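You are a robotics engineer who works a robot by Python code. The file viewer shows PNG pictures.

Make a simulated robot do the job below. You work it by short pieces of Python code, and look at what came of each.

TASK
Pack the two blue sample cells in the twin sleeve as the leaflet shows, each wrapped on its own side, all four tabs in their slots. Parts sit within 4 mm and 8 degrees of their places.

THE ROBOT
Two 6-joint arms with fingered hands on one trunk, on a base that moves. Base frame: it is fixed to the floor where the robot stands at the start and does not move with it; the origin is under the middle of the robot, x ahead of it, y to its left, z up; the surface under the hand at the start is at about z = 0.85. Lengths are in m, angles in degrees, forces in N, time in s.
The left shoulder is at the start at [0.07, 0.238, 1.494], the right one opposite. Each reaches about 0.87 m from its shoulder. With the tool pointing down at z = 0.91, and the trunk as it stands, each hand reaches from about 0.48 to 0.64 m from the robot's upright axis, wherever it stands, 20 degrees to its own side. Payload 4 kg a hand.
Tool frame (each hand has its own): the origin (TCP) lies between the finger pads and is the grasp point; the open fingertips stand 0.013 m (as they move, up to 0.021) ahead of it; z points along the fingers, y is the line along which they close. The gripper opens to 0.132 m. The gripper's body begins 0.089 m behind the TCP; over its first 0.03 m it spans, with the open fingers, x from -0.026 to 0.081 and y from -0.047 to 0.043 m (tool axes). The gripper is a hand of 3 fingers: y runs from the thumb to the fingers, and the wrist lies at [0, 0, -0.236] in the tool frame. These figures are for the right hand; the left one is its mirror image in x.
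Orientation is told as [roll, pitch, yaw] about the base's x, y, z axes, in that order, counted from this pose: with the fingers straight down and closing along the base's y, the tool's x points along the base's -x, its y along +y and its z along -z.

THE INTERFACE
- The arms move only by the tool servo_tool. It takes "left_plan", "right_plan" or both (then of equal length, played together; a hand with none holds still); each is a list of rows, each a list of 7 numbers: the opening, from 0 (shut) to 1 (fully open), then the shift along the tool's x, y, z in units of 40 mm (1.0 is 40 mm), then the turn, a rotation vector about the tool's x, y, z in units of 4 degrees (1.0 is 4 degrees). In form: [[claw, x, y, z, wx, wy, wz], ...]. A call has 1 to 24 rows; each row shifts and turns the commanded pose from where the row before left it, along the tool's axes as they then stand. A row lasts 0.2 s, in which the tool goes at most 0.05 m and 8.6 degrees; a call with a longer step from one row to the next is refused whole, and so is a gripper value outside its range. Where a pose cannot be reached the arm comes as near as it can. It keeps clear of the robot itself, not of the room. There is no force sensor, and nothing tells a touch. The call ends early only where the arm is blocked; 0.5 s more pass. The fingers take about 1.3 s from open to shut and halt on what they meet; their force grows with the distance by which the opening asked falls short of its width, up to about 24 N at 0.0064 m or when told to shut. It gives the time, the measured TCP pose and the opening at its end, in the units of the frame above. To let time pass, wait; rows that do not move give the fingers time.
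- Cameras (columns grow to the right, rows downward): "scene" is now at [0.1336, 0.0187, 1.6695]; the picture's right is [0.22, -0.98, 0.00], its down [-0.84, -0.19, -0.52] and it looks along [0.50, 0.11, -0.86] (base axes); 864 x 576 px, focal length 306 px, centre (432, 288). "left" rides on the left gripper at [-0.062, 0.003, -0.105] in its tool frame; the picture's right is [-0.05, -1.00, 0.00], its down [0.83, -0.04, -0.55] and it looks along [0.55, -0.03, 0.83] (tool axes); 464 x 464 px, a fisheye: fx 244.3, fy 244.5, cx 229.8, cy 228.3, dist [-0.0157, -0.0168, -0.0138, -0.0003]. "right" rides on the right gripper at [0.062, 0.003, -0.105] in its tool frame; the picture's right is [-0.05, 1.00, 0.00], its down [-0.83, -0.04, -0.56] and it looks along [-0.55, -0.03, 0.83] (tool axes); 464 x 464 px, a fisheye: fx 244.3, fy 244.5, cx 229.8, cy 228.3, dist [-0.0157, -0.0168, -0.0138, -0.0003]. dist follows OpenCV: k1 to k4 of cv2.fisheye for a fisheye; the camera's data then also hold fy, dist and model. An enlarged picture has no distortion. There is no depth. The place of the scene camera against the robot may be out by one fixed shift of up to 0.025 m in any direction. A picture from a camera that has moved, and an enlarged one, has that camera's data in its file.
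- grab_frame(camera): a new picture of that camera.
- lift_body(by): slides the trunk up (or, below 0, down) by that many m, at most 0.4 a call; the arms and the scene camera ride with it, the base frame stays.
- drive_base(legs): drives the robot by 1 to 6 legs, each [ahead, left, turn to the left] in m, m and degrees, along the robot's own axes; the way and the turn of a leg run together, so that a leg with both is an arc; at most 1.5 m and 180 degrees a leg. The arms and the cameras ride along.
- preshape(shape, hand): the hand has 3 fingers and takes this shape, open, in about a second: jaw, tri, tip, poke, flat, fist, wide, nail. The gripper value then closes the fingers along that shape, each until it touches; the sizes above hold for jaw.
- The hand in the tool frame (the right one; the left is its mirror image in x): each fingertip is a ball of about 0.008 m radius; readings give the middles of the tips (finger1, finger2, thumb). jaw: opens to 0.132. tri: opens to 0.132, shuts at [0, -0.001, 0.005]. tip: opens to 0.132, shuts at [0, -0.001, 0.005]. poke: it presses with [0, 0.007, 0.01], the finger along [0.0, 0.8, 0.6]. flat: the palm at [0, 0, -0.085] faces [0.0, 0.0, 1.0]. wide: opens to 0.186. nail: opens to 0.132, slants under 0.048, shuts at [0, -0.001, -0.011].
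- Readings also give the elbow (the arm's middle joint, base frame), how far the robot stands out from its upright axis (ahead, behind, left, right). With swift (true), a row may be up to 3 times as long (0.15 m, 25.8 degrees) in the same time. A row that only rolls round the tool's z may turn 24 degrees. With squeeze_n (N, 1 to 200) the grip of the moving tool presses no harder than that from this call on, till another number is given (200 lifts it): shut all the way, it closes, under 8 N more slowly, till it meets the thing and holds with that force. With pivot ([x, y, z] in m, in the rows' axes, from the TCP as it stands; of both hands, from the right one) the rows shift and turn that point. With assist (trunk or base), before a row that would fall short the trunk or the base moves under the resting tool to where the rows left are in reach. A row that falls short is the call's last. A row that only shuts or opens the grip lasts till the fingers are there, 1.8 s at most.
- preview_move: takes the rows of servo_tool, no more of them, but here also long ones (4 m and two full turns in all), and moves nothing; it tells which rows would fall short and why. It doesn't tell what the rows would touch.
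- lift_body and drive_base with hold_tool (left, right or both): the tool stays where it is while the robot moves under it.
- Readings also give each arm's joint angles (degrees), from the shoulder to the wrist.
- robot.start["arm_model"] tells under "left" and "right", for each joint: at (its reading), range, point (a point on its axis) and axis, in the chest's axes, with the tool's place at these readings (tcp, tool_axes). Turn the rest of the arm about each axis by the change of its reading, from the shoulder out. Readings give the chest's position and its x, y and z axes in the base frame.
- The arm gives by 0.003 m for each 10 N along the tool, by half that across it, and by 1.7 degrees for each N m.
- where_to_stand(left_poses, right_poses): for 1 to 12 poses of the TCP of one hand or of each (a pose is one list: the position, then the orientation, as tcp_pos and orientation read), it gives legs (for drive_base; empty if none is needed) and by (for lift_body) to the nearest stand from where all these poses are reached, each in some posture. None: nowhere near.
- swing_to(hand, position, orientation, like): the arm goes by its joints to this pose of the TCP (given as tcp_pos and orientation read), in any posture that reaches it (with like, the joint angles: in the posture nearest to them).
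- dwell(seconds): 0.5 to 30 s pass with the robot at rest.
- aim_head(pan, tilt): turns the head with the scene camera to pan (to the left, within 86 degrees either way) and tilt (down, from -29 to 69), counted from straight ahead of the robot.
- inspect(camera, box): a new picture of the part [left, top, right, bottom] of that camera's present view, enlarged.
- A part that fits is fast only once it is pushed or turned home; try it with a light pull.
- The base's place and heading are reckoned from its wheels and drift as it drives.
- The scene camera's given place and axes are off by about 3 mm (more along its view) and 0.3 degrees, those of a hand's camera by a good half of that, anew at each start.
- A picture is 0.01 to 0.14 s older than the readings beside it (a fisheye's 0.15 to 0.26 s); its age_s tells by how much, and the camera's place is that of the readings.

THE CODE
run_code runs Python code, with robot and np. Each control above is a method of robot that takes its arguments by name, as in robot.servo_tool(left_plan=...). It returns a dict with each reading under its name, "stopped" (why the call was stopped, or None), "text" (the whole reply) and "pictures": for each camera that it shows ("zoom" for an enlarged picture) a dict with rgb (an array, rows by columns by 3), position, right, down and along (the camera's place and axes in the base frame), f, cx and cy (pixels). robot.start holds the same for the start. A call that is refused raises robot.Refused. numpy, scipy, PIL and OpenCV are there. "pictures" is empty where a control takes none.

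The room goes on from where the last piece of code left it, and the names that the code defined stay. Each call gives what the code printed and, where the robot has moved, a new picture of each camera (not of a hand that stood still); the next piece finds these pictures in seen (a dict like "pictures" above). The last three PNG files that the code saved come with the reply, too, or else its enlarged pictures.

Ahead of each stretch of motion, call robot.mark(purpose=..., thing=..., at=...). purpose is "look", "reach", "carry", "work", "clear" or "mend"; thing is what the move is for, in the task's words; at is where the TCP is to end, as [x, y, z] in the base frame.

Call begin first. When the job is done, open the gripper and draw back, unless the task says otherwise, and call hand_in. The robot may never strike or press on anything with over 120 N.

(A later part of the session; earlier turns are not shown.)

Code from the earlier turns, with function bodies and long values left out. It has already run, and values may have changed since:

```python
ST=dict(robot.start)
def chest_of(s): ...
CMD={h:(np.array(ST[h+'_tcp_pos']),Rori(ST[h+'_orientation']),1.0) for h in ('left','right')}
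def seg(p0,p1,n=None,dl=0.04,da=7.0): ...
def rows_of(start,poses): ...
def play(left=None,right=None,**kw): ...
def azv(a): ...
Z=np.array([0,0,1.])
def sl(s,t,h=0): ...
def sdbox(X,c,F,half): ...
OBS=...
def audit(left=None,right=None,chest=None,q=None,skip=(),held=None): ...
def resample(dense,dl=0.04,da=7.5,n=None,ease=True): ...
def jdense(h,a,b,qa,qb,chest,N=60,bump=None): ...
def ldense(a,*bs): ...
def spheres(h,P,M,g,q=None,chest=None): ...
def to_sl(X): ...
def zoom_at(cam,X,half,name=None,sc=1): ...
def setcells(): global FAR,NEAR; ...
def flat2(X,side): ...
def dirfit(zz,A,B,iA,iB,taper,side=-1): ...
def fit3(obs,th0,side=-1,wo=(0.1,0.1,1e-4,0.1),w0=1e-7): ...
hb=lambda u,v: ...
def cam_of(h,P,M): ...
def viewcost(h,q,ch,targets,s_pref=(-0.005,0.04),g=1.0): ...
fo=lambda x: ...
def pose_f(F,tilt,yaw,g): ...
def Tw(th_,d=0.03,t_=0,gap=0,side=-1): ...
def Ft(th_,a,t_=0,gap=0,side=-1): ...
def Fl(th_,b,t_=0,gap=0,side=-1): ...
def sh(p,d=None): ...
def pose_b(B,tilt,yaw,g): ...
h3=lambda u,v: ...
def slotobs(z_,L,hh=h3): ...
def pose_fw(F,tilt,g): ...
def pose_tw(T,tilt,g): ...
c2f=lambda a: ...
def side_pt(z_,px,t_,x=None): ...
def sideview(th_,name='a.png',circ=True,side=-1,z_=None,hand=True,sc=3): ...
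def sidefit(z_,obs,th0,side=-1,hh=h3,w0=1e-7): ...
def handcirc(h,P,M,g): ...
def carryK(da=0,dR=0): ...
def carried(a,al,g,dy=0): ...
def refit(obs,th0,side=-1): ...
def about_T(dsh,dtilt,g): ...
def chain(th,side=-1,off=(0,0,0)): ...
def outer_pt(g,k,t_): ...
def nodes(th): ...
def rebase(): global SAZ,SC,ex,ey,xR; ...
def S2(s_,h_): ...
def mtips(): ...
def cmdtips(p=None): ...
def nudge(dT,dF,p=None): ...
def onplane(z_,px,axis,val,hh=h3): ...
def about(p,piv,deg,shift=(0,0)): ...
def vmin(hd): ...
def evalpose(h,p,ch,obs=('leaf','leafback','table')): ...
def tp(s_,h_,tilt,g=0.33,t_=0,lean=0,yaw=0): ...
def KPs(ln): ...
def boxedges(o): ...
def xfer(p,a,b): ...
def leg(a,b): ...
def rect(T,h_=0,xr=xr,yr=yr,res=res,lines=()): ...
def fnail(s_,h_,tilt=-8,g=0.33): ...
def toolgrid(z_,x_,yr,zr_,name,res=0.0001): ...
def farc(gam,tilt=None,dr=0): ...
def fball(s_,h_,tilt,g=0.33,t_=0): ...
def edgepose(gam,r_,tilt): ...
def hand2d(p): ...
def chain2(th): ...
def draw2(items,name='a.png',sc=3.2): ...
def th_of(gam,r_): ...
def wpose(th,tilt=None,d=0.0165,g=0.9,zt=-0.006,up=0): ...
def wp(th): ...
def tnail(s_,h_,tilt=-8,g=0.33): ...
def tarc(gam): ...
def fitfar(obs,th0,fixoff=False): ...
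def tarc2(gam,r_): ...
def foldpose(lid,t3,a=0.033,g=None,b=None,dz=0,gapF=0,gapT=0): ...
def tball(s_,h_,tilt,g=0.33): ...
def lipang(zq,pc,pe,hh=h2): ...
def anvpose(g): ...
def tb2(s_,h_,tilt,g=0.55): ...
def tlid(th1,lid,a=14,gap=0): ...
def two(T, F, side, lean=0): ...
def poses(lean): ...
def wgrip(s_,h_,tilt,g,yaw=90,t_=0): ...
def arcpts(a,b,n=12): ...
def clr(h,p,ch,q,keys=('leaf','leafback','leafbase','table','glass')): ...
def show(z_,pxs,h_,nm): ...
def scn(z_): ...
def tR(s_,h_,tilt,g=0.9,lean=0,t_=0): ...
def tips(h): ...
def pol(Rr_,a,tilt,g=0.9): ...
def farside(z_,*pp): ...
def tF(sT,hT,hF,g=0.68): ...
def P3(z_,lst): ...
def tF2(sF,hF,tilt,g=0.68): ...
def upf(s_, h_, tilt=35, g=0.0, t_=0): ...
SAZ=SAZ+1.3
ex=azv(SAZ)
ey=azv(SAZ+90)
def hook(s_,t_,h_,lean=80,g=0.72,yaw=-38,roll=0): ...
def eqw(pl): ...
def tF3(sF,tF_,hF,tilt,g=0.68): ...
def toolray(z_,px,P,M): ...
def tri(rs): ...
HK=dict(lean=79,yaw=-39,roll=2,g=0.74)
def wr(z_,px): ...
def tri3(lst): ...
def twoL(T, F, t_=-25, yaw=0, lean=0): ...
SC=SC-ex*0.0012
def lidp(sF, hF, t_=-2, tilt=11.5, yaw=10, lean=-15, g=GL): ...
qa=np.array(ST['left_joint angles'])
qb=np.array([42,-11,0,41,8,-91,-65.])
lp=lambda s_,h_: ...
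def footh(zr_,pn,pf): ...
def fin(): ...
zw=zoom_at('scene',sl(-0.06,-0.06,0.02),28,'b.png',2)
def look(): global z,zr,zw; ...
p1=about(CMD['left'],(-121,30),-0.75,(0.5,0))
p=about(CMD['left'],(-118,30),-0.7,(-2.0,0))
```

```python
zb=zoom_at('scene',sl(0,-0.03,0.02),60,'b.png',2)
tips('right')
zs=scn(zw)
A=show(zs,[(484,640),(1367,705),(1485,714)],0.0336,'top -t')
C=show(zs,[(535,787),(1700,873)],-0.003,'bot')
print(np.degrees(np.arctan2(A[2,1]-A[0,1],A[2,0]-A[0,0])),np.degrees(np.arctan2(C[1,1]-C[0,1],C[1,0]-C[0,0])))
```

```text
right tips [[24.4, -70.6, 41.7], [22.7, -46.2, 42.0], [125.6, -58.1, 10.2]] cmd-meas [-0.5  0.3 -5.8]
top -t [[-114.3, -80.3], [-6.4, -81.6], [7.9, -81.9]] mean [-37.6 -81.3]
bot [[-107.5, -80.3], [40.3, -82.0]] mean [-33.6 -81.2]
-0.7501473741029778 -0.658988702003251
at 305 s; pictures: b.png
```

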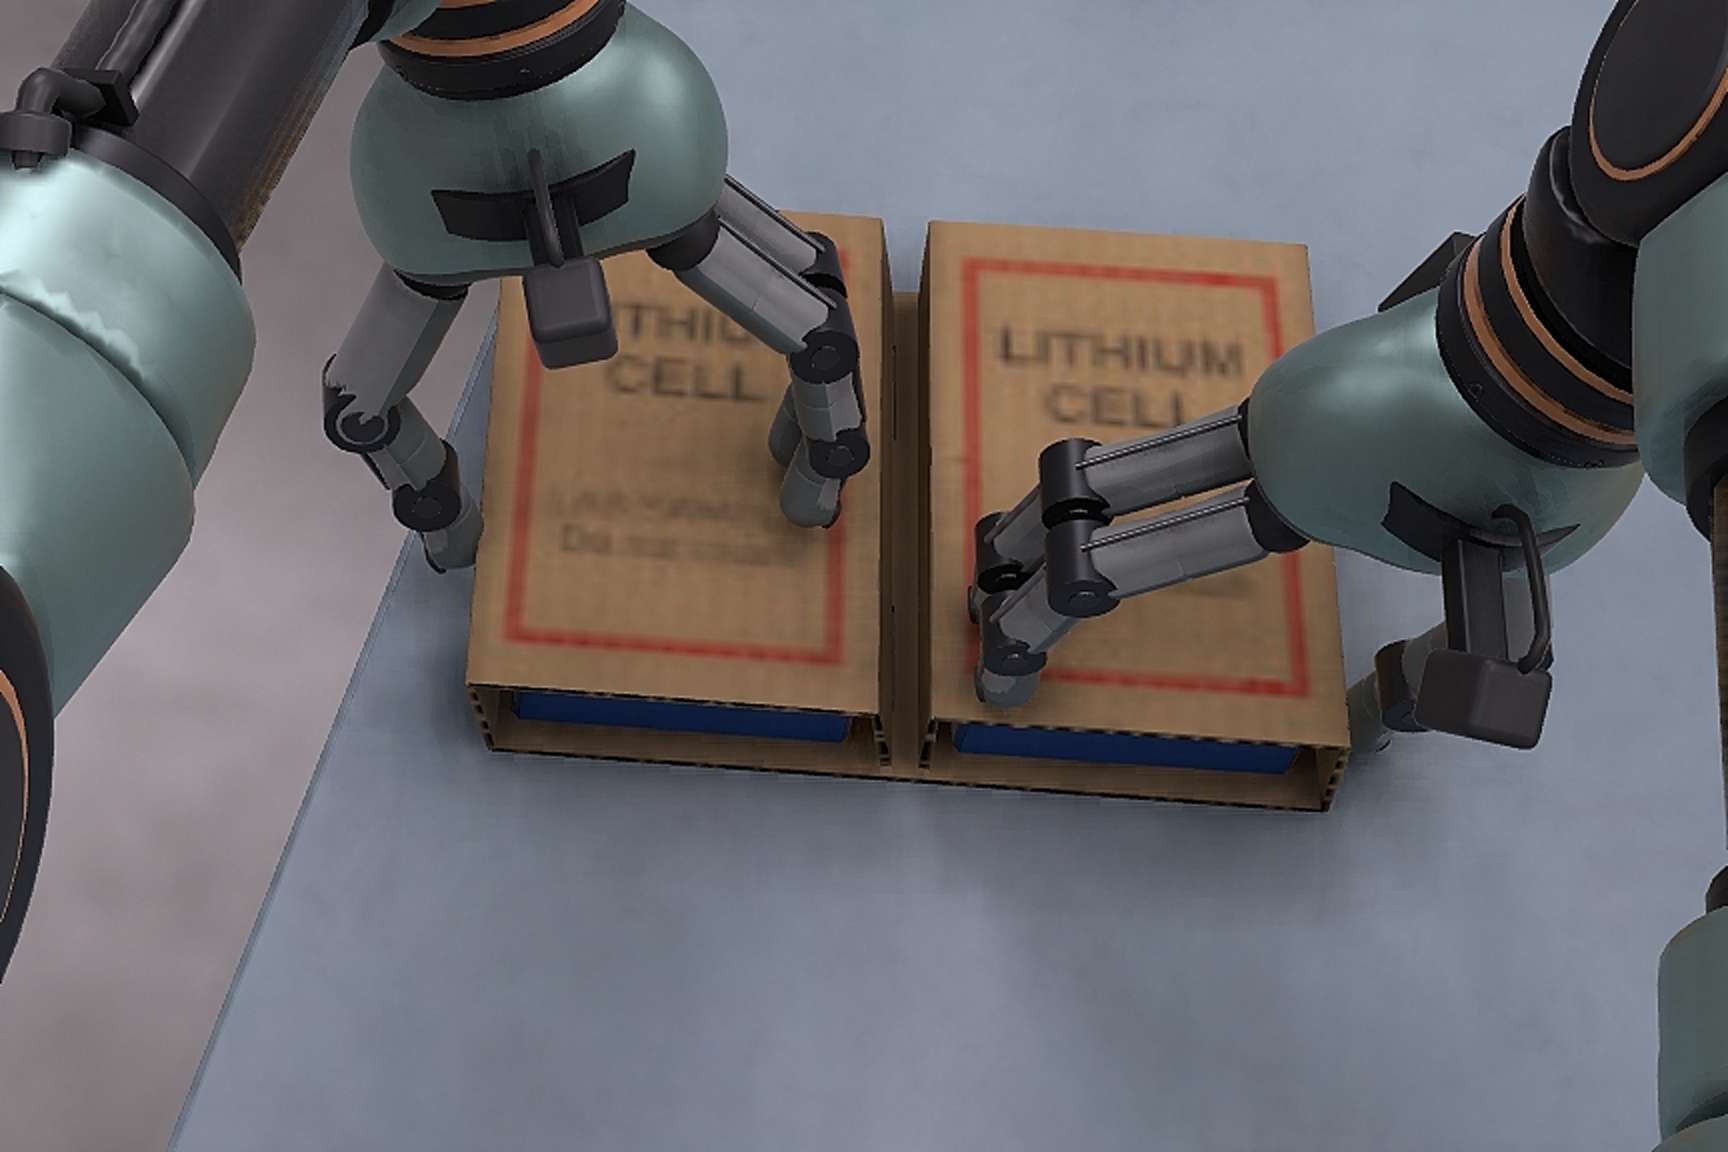

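```python
SC=SC+ex*0.0058+ey*0.0003; SAZ=SAZ-0.7; ex=azv(SAZ); ey=azv(SAZ+90); setcells(); F_=np.array([ex,ey,Z]).T
OBS['packN']=(sl(-0.0625,0,0.0155),F_,np.array([0.0575,0.082,0.0185]))
OBS['packF']=(sl(0.058,0,0.0155),F_,np.array([0.056,0.082,0.0185])); OBS.pop('lidN',None)
ch=chest_of(ST)
pre=hook(-25.5,-89,21,**HK)
c1=hook(-40,-112,42,**HK)
P,M,g=CMD['left']; u1=(P-ex*0.012+Z*0.003,M,g); u2=(P-ex*0.022+Z*0.03,M,g)
J=jdense('left',u2,c1,np.array(ST['left_joint angles']),np.array([-7,-6,0,76,97,-29,-23.]),ch)
J=[(p_[0]+Z*0.045*np.sin(np.pi*i/59)**0.7-ex*0.025*np.sin(np.pi*i/59),p_[1],p_[2]) for i,p_ in enumerate(J)]
Lp=resample(ldense(CMD['left'],u1,u2)+J[1:]+ldense(J[-1],hook(-30,-100,22,**HK))[1:])+seg(hook(-30,-100,22,**HK),pre,n=2)
audit(left=eqw(Lp),skip=('glass','leafback','leafbase'))
cl=[]
for p_ in eqw(Lp):
    X,r_=spheres('left',*p_); cl.append(round(float((sdbox(X,*OBS['packN'])-r_).min()),3))
print(cl,len(Lp))
print(robot.preview_move(left_plan=rows_of(CMD['left'],Lp[:24]))['text'][:200])
```

```text
left 23 rows; unreachable 0 margin 7.5 maxstep 8.0 end q [ -6.  -7.   0.  73. 101. -30. -30.]
  clear {'table': -0.017, 'leaf': 0.326, 'cellN': 0.004, 'cellF': 0.032, 'packN': -0.004, 'packF': 0.017}
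  arm-arm 0.023 at row 4
[0.009, 0.022, 0.011, 0.005, 0.002, -0.0, -0.001, 0.0, 0.004, 0.008, 0.013, 0.017, 0.02, 0.023, 0.025, 0.026, 0.026, 0.025, 0.023, 0.016, 0.007, 0.001, -0.004] 23
every row is in reach
left fingertips at the last pose, as now bent (base frame): [[0.348, -0.008, 0.888], [0.347, -0.013, 0.864], [0.442, -0.015, 0.873]]
at 305 s; pictures: scene
```

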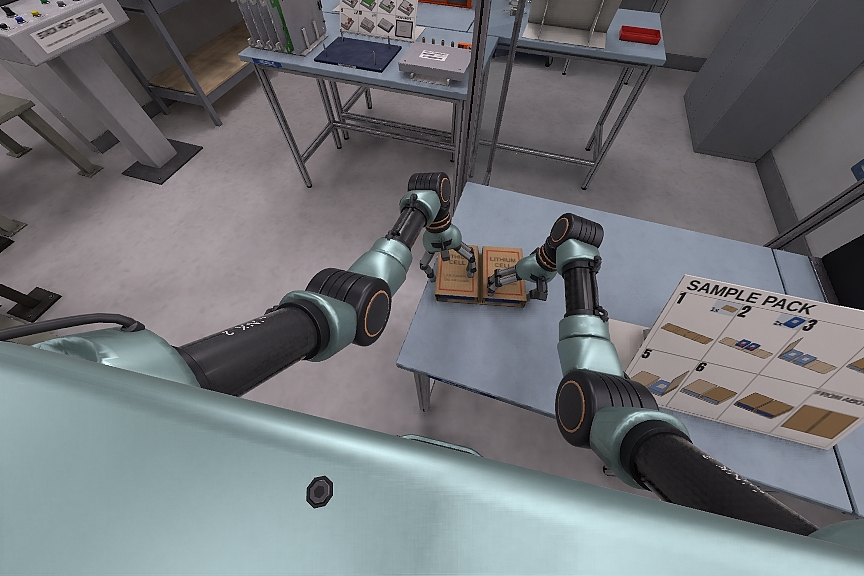

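```python
J=jdense('left',u2,c1,np.array(ST['left_joint angles']),np.array([-7,-6,0,76,97,-29,-23.]),ch)
J=[(p_[0]+Z*0.072*np.sin(np.pi*(i/59)**0.75)**0.8-ex*0.025*np.sin(np.pi*i/59),p_[1],p_[2]) for i,p_ in enumerate(J)]
Lp=[u1]+resample(ldense(u1,u2)+J[1:]+ldense(J[-1],hook(-30,-100,22,**HK))[1:])+seg(hook(-30,-100,22,**HK),pre,n=2)
cl=[]
for p_ in eqw(Lp):
    X,r_=spheres('left',*p_); cl.append(round(float((sdbox(X,*OBS['packN'])-r_).min()),3))
print(cl,len(Lp))
audit(left=eqw(Lp),skip=('glass','leafback','leafbase'))
if min(cl[2:-3])>0.011:
    robot.mark(purpose='mend',thing='near tabs of the twin sleeve',at=[float(x) for x in pre[0]])
    play(left=Lp)
    tips('left');tips('right')
    z=zoom_at('scene',sl(-0.03,-0.088,0.02),24,'c.png',2)
    zr=zoom_at('right',sl(-0.03,-0.088,0.02),45,'d.png',2)
    zl=zoom_at('left',sl(-0.03,-0.088,0.02),45,'e.png',2)
```

```text
[0.006, 0.019, 0.034, 0.033, 0.033, 0.031, 0.03, 0.029, 0.029, 0.029, 0.03, 0.031, 0.032, 0.033, 0.033, 0.033, 0.031, 0.029, 0.026, 0.023, 0.016, 0.007, 0.001, -0.004] 24
left 24 rows; unreachable 0 margin 6.9 maxstep 9.0 end q [ -6.  -7.   0.  73. 101. -30. -30.]
  clear {'table': -0.017, 'leaf': 0.324, 'cellN': 0.004, 'cellF': 0.032, 'packN': -0.004, 'packF': 0.017}
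  arm-arm 0.03 at row 23
left at [ 0.3948 -0.0163  0.8754] err mm [-0.7  0.8 -0.8] deg [-0.2 -0.1  0.1] grip 0.1346 t 310.8
left tips [[-142.1, 13.5, 36.4], [-144.6, 10.8, 13.5], [-24.8, -85.9, 20.7]] cmd-meas [ 0.1 -1.1  0.8]
right tips [[20.3, -69.9, 42.2], [20.0, -46.0, 42.3], [123.0, -56.2, 10.3]] cmd-meas [-3.  -0.2 -6. ]
at 311 s; pictures: scene, left, c.png, d.png, e.png
```

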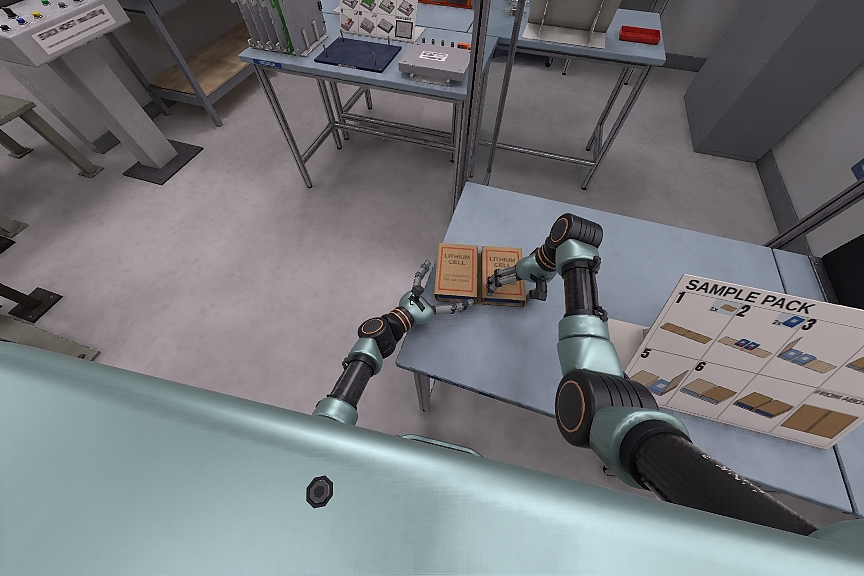

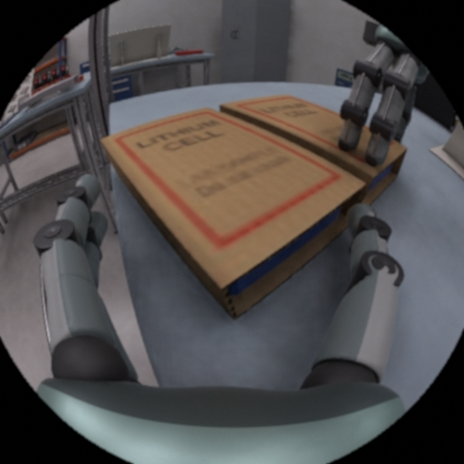

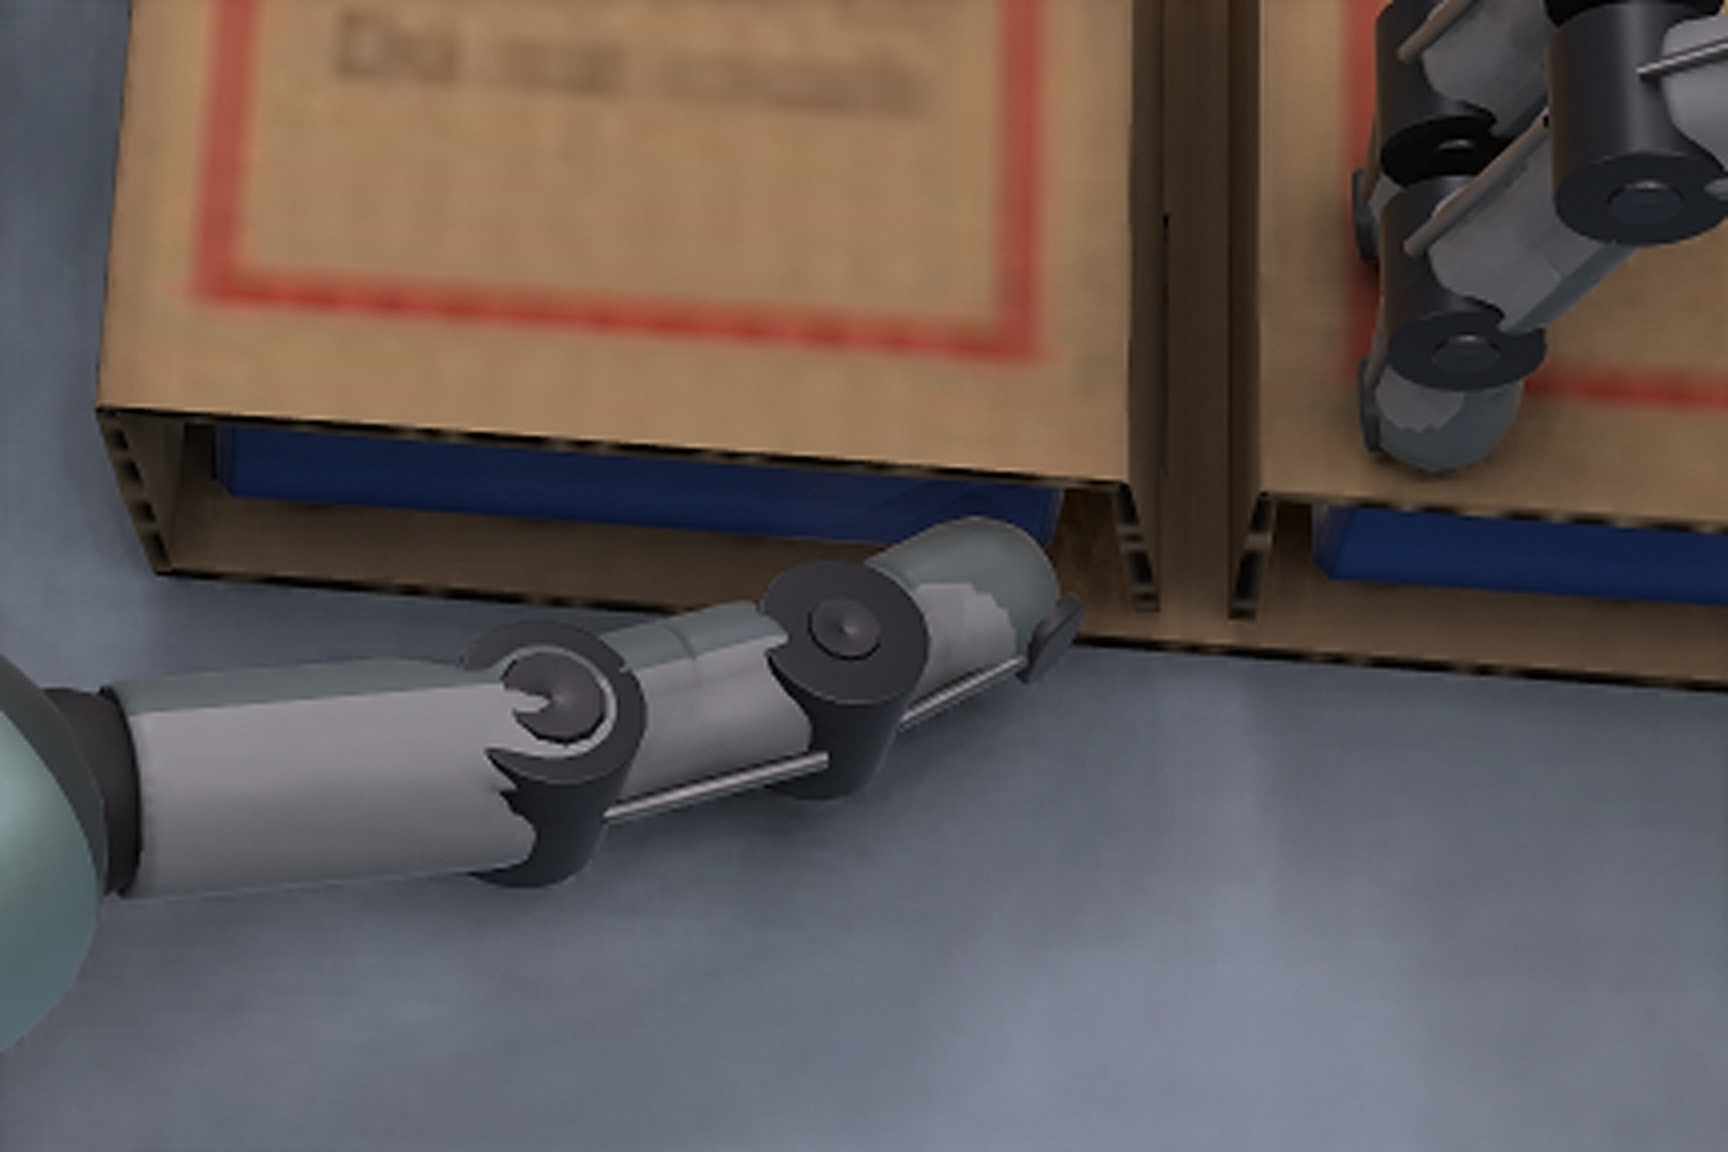

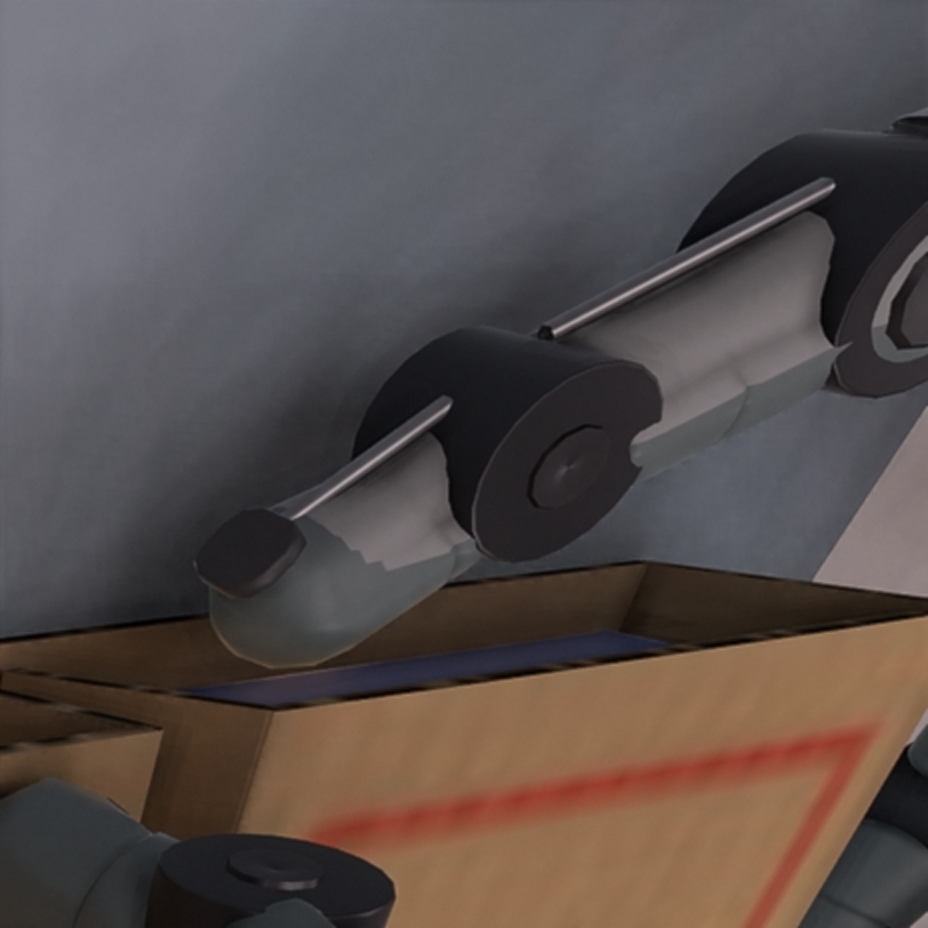

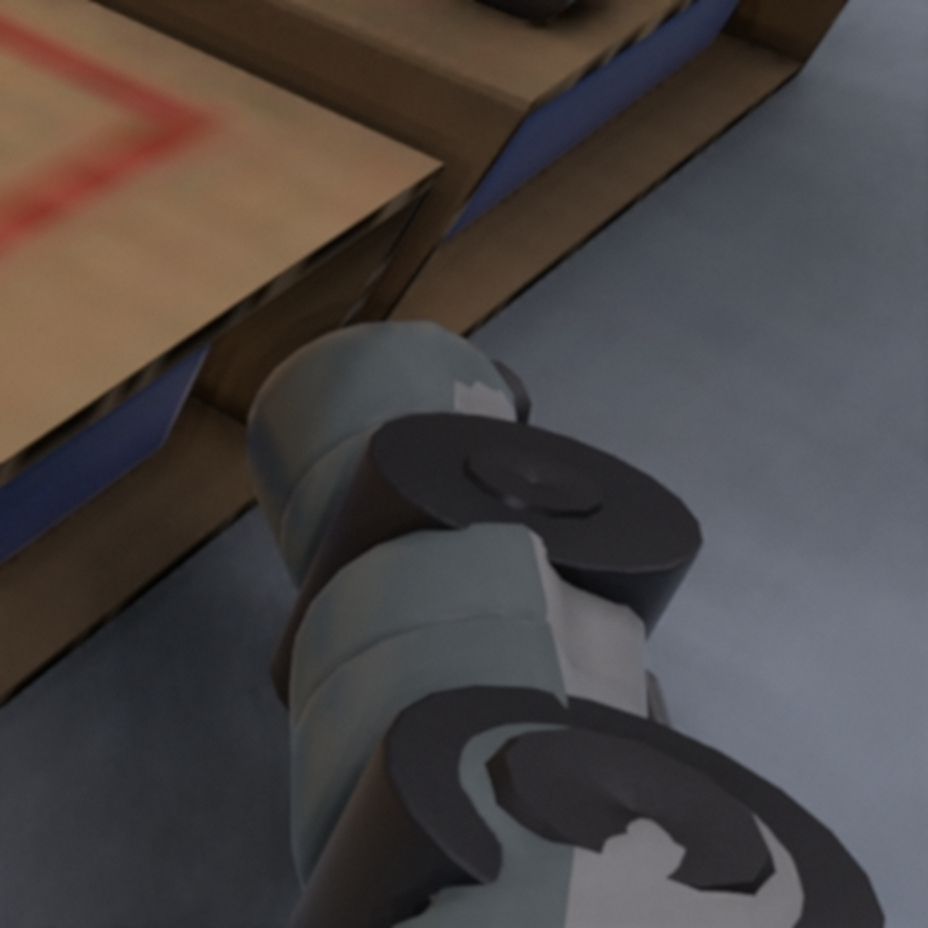

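```python
P,M,g=CMD['left']; hk=(P+ex*0.002+ey*0.0056,M,g); hk2=(hk[0]+Z*0.0108,M,g)
robot.mark(purpose='mend',thing='near tabs of the twin sleeve',at=[float(x) for x in hk2[0]])
play(left=seg(CMD['left'],hk,n=2)+[hk]+seg(hk,hk2,n=5)+[hk2])
tips('left');tips('right')
z=zoom_at('scene',sl(-0.005,-0.06,0.02),16,'c.png',2)
zw=zoom_at('scene',sl(-0.06,-0.06,0.02),28,'b.png',2)
```

```text
left at [ 0.3928 -0.0121  0.887 ] err mm [-0.9 -0.7 -0. ] deg [-0.3 -0.1  0. ] grip 0.1346 t 312.7
left tips [[-141.0, 18.1, 48.0], [-143.6, 15.4, 25.1], [-23.5, -82.2, 31.7]] cmd-meas [ 1.1 -0.   0. ]
right tips [[20.2, -69.9, 42.2], [20.0, -46.0, 42.3], [122.9, -56.4, 10.3]] cmd-meas [-2.9 -0.1 -6. ]
at 313 s; pictures: scene, left, c.png, b.png
```

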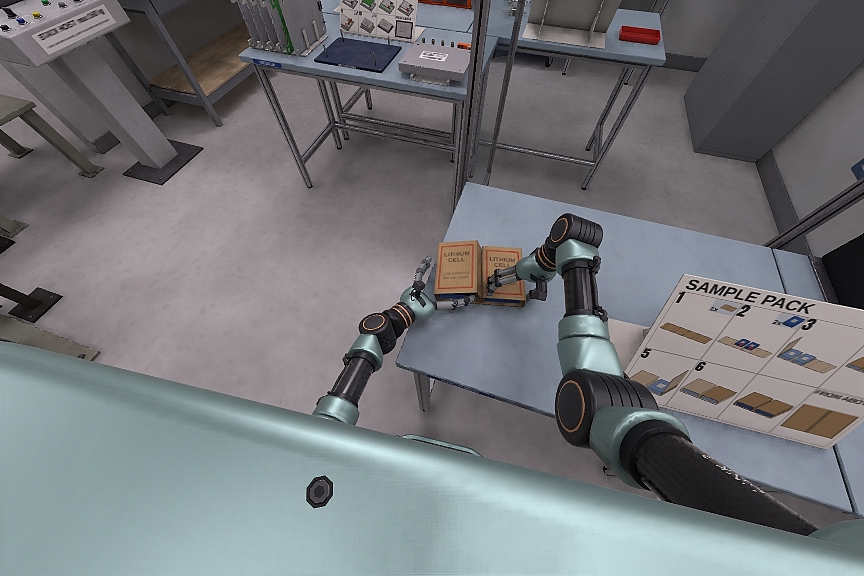

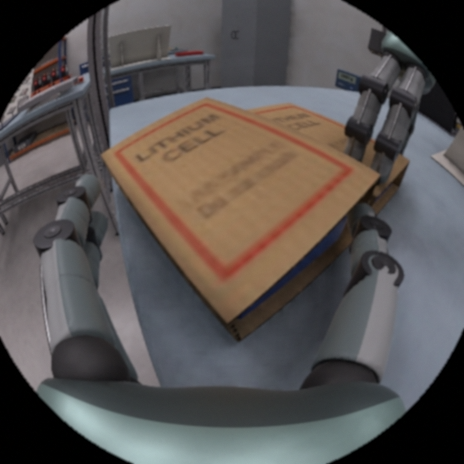

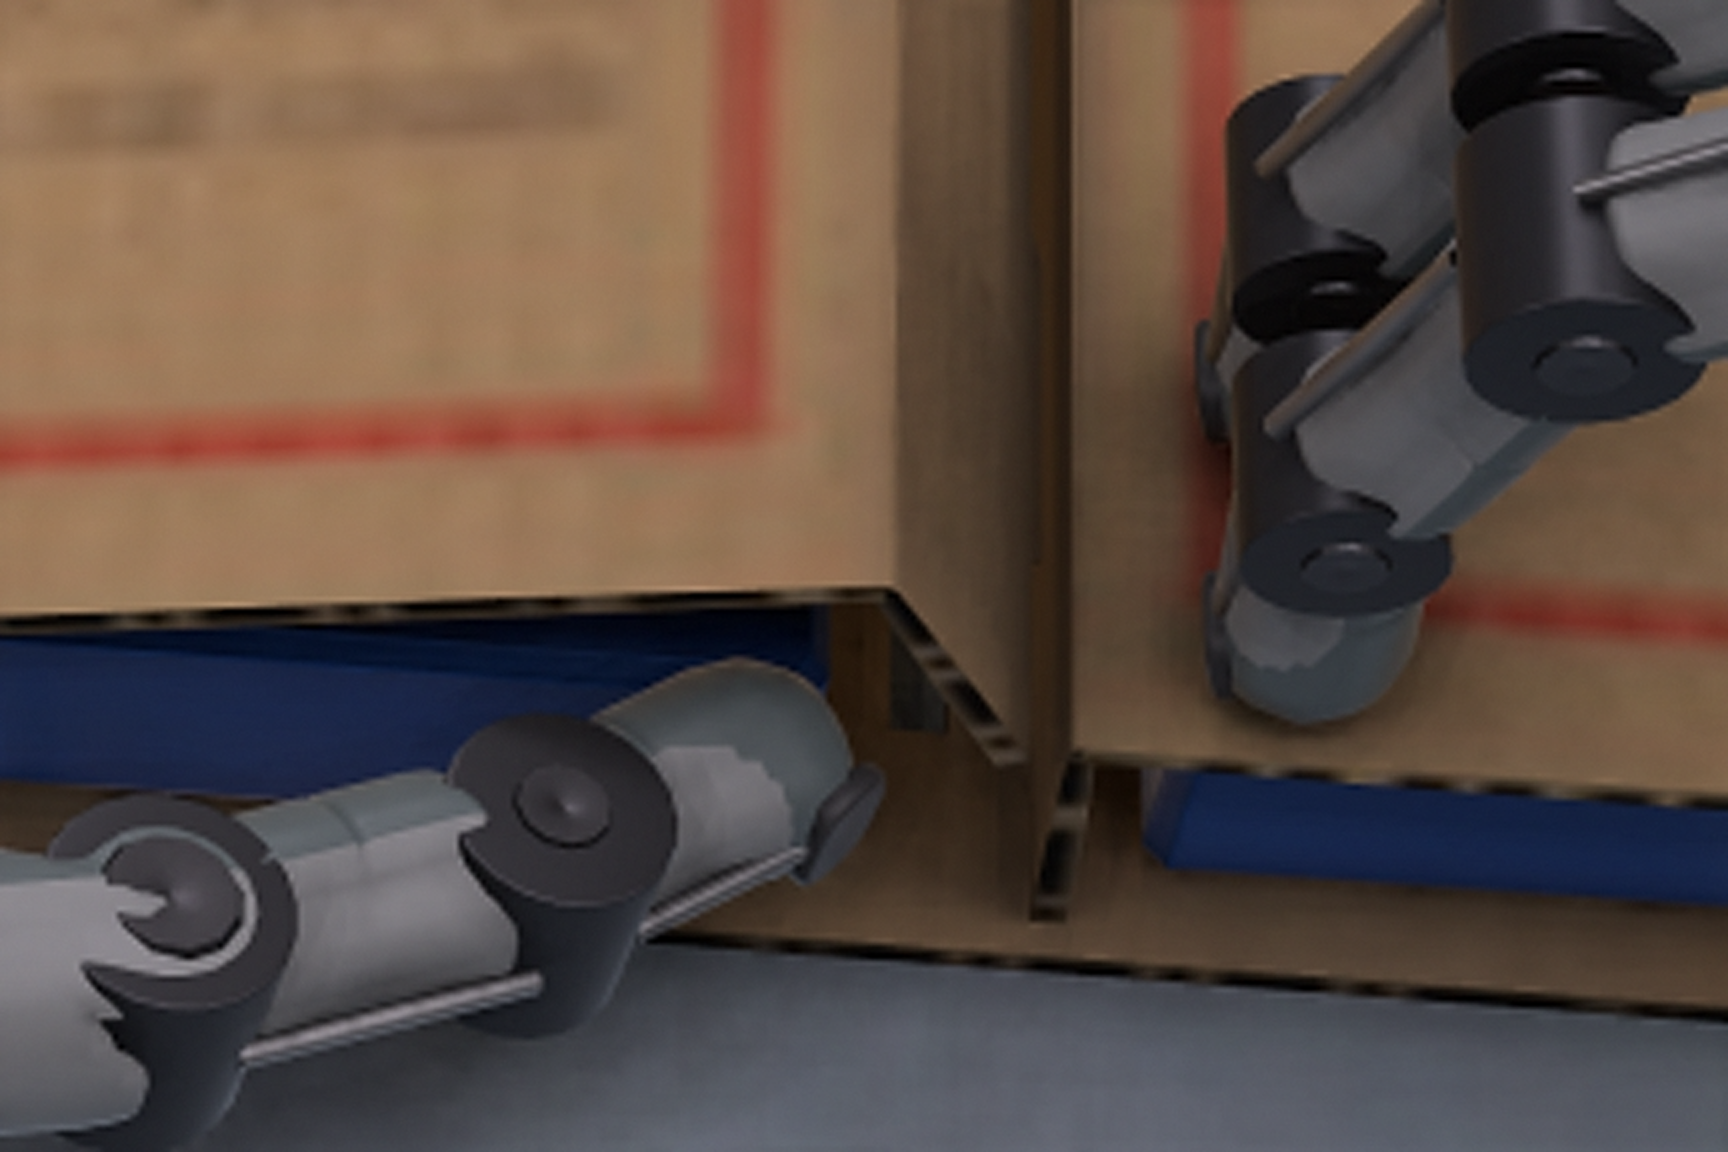

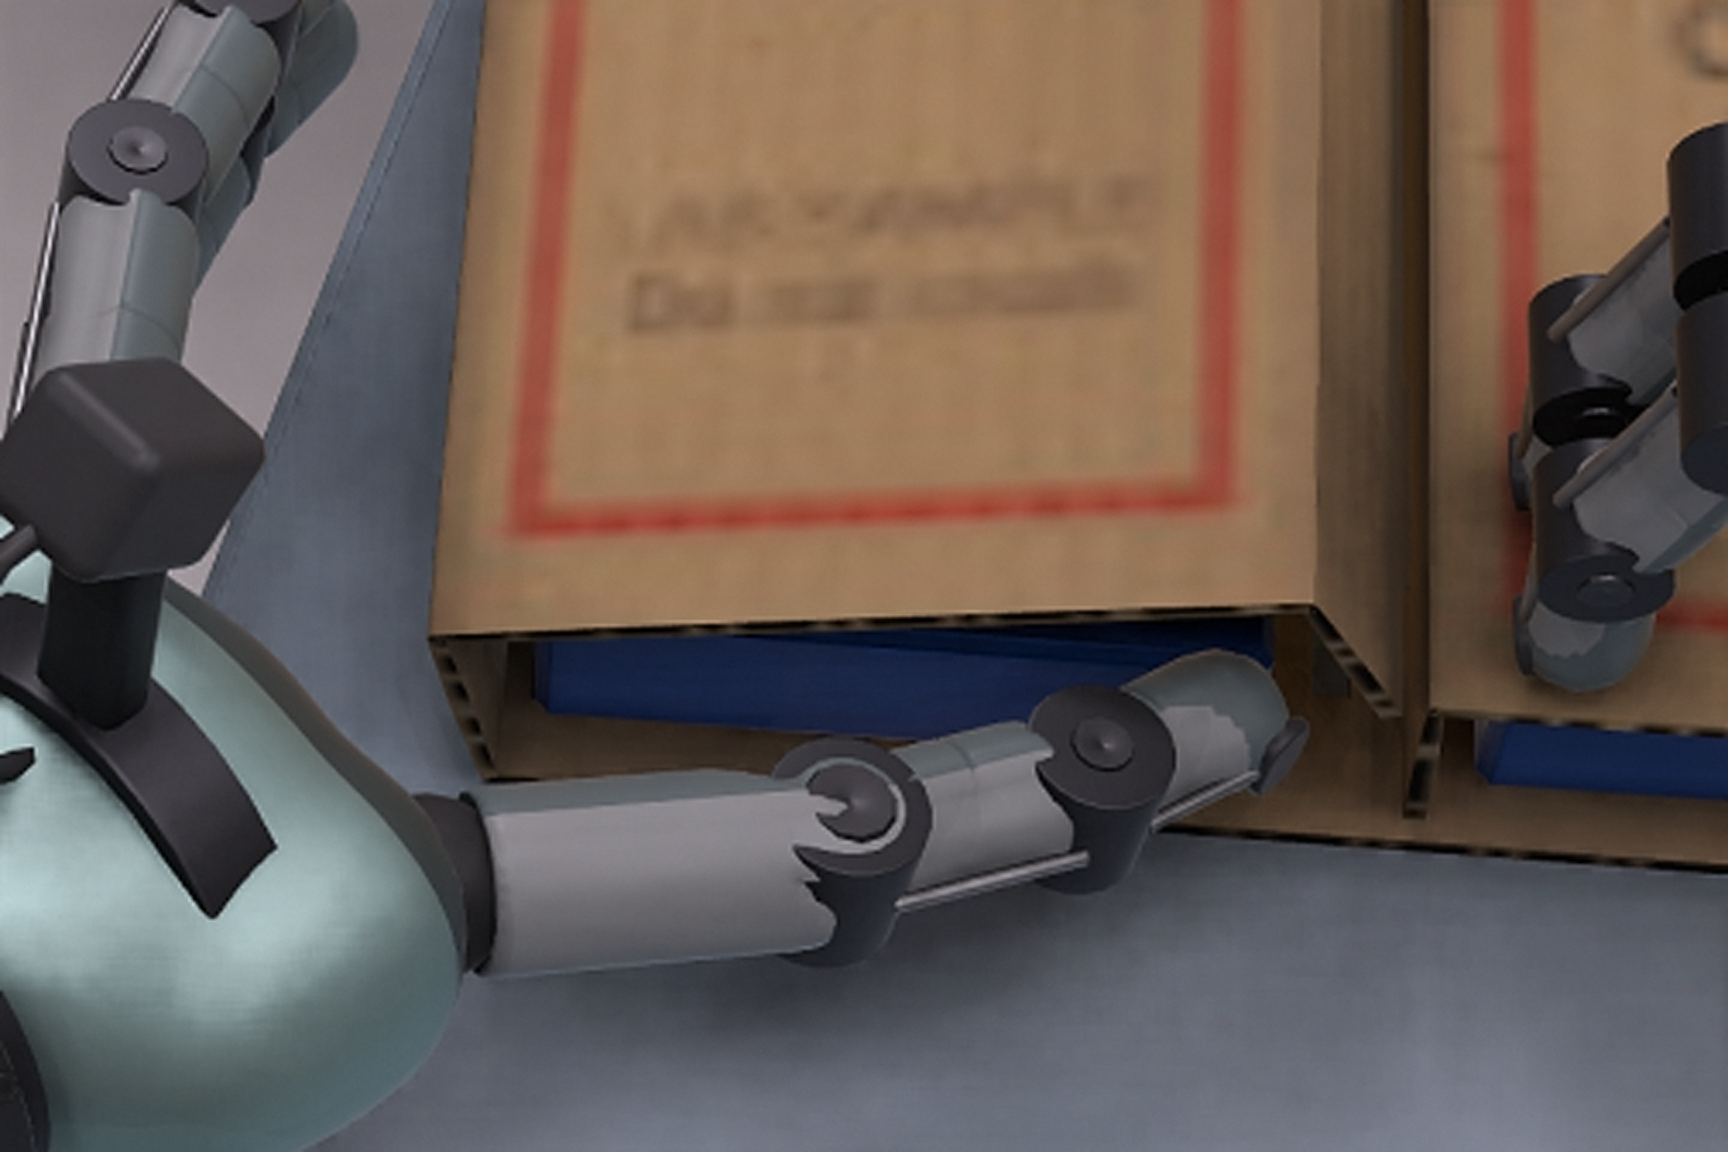

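```python
print('apex',P3(z,[((890,587),-0.082)]))
a=np.radians(13); u_=ex*np.cos(a)+Z*np.sin(a)
OBS['lidN']=(sl(-0.121,0,0.033)+u_*0.0545-np.cross(u_,ey)*0.0015,np.array([u_,ey,np.cross(u_,ey)]).T,np.array([0.0545,0.082,0.002]))
GL=0.49
lp=lambda s_,h_,tilt=10.0: lidp(s_,h_,tilt=tilt,g=GL)
p=lp(-25,46); print([to_sl(p[0]+p[1]@np.array(v)).round(1).tolist() for v in ((0,-GL*0.093-0.009,0.004),)])
top=lp(-32,68); low=lp(-30,47.6)
P,M,g=CMD['left']
c1=(P-ey*0.026-ex*0.012+Z*0.008,M,g)
c3=(top[0]+Z*0.022-ex*0.008,top[1],GL)
J=jdense('left',c1,c3,qa,qb,ch)
J=[(p_[0]+Z*0.068*np.sin(np.pi*i/59)**0.7-ex*0.035*np.sin(np.pi*i/59),p_[1],p_[2]) for i,p_ in enumerate(J)]
Lp=resample(ldense(CMD['left'],c1)+J[1:]+ldense(J[-1],top)[1:])
cl=[]
for p_ in eqw(Lp):
    X,r_=spheres('left',*p_); cl.append(round(float((sdbox(X,*OBS['lidN'])-r_).min()),3))
print(cl)
audit(left=eqw(Lp+[low,lp(-8,43)]),skip=('glass','leafback','leafbase'))
if min(cl[1:-1])>0.011:
    robot.mark(purpose='mend',thing='near flap of the twin sleeve',at=[float(x) for x in low[0]])
    play(left=Lp+seg(top,lp(-30.3,50),n=4)+seg(lp(-30.3,50),low,n=2))
    look()
```

```text
apex [[-14.4, 56.2]]
[[-129.1, -31.9, 31.1]]
[0.013, 0.016, 0.016, 0.018, 0.02, 0.021, 0.022, 0.021, 0.02, 0.018, 0.016, 0.013, 0.012, 0.012, 0.014, 0.017, 0.022, 0.028, 0.035, 0.025, 0.006]
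left 23 rows; unreachable 0 margin 7.5 maxstep 8.0 end q [ 44. -13.   0.  38.   6. -91. -64.]
  clear {'table': -0.001, 'leaf': 0.322, 'cellN': -0.0, 'cellF': 0.02, 'packN': -0.015, 'packF': 0.005, 'lidN': -0.009}
  arm-arm 0.012 at row 22
left at [ 0.386  -0.      0.8959] err mm [-1.6 -0.4 -2.5] deg [-0.1 -0.2 -0.1] grip 0.0911 t 318.8
left tips [[-29.6, -25.1, 50.3], [-31.5, -1.8, 44.7], [-135.8, -31.3, 29.7]] cmd-meas [ 1.5 -0.6  2.5]
fin [-31.47  -1.5   45.1 ]
at 319 s; pictures: scene, left, c.png, d.png, b.png
```

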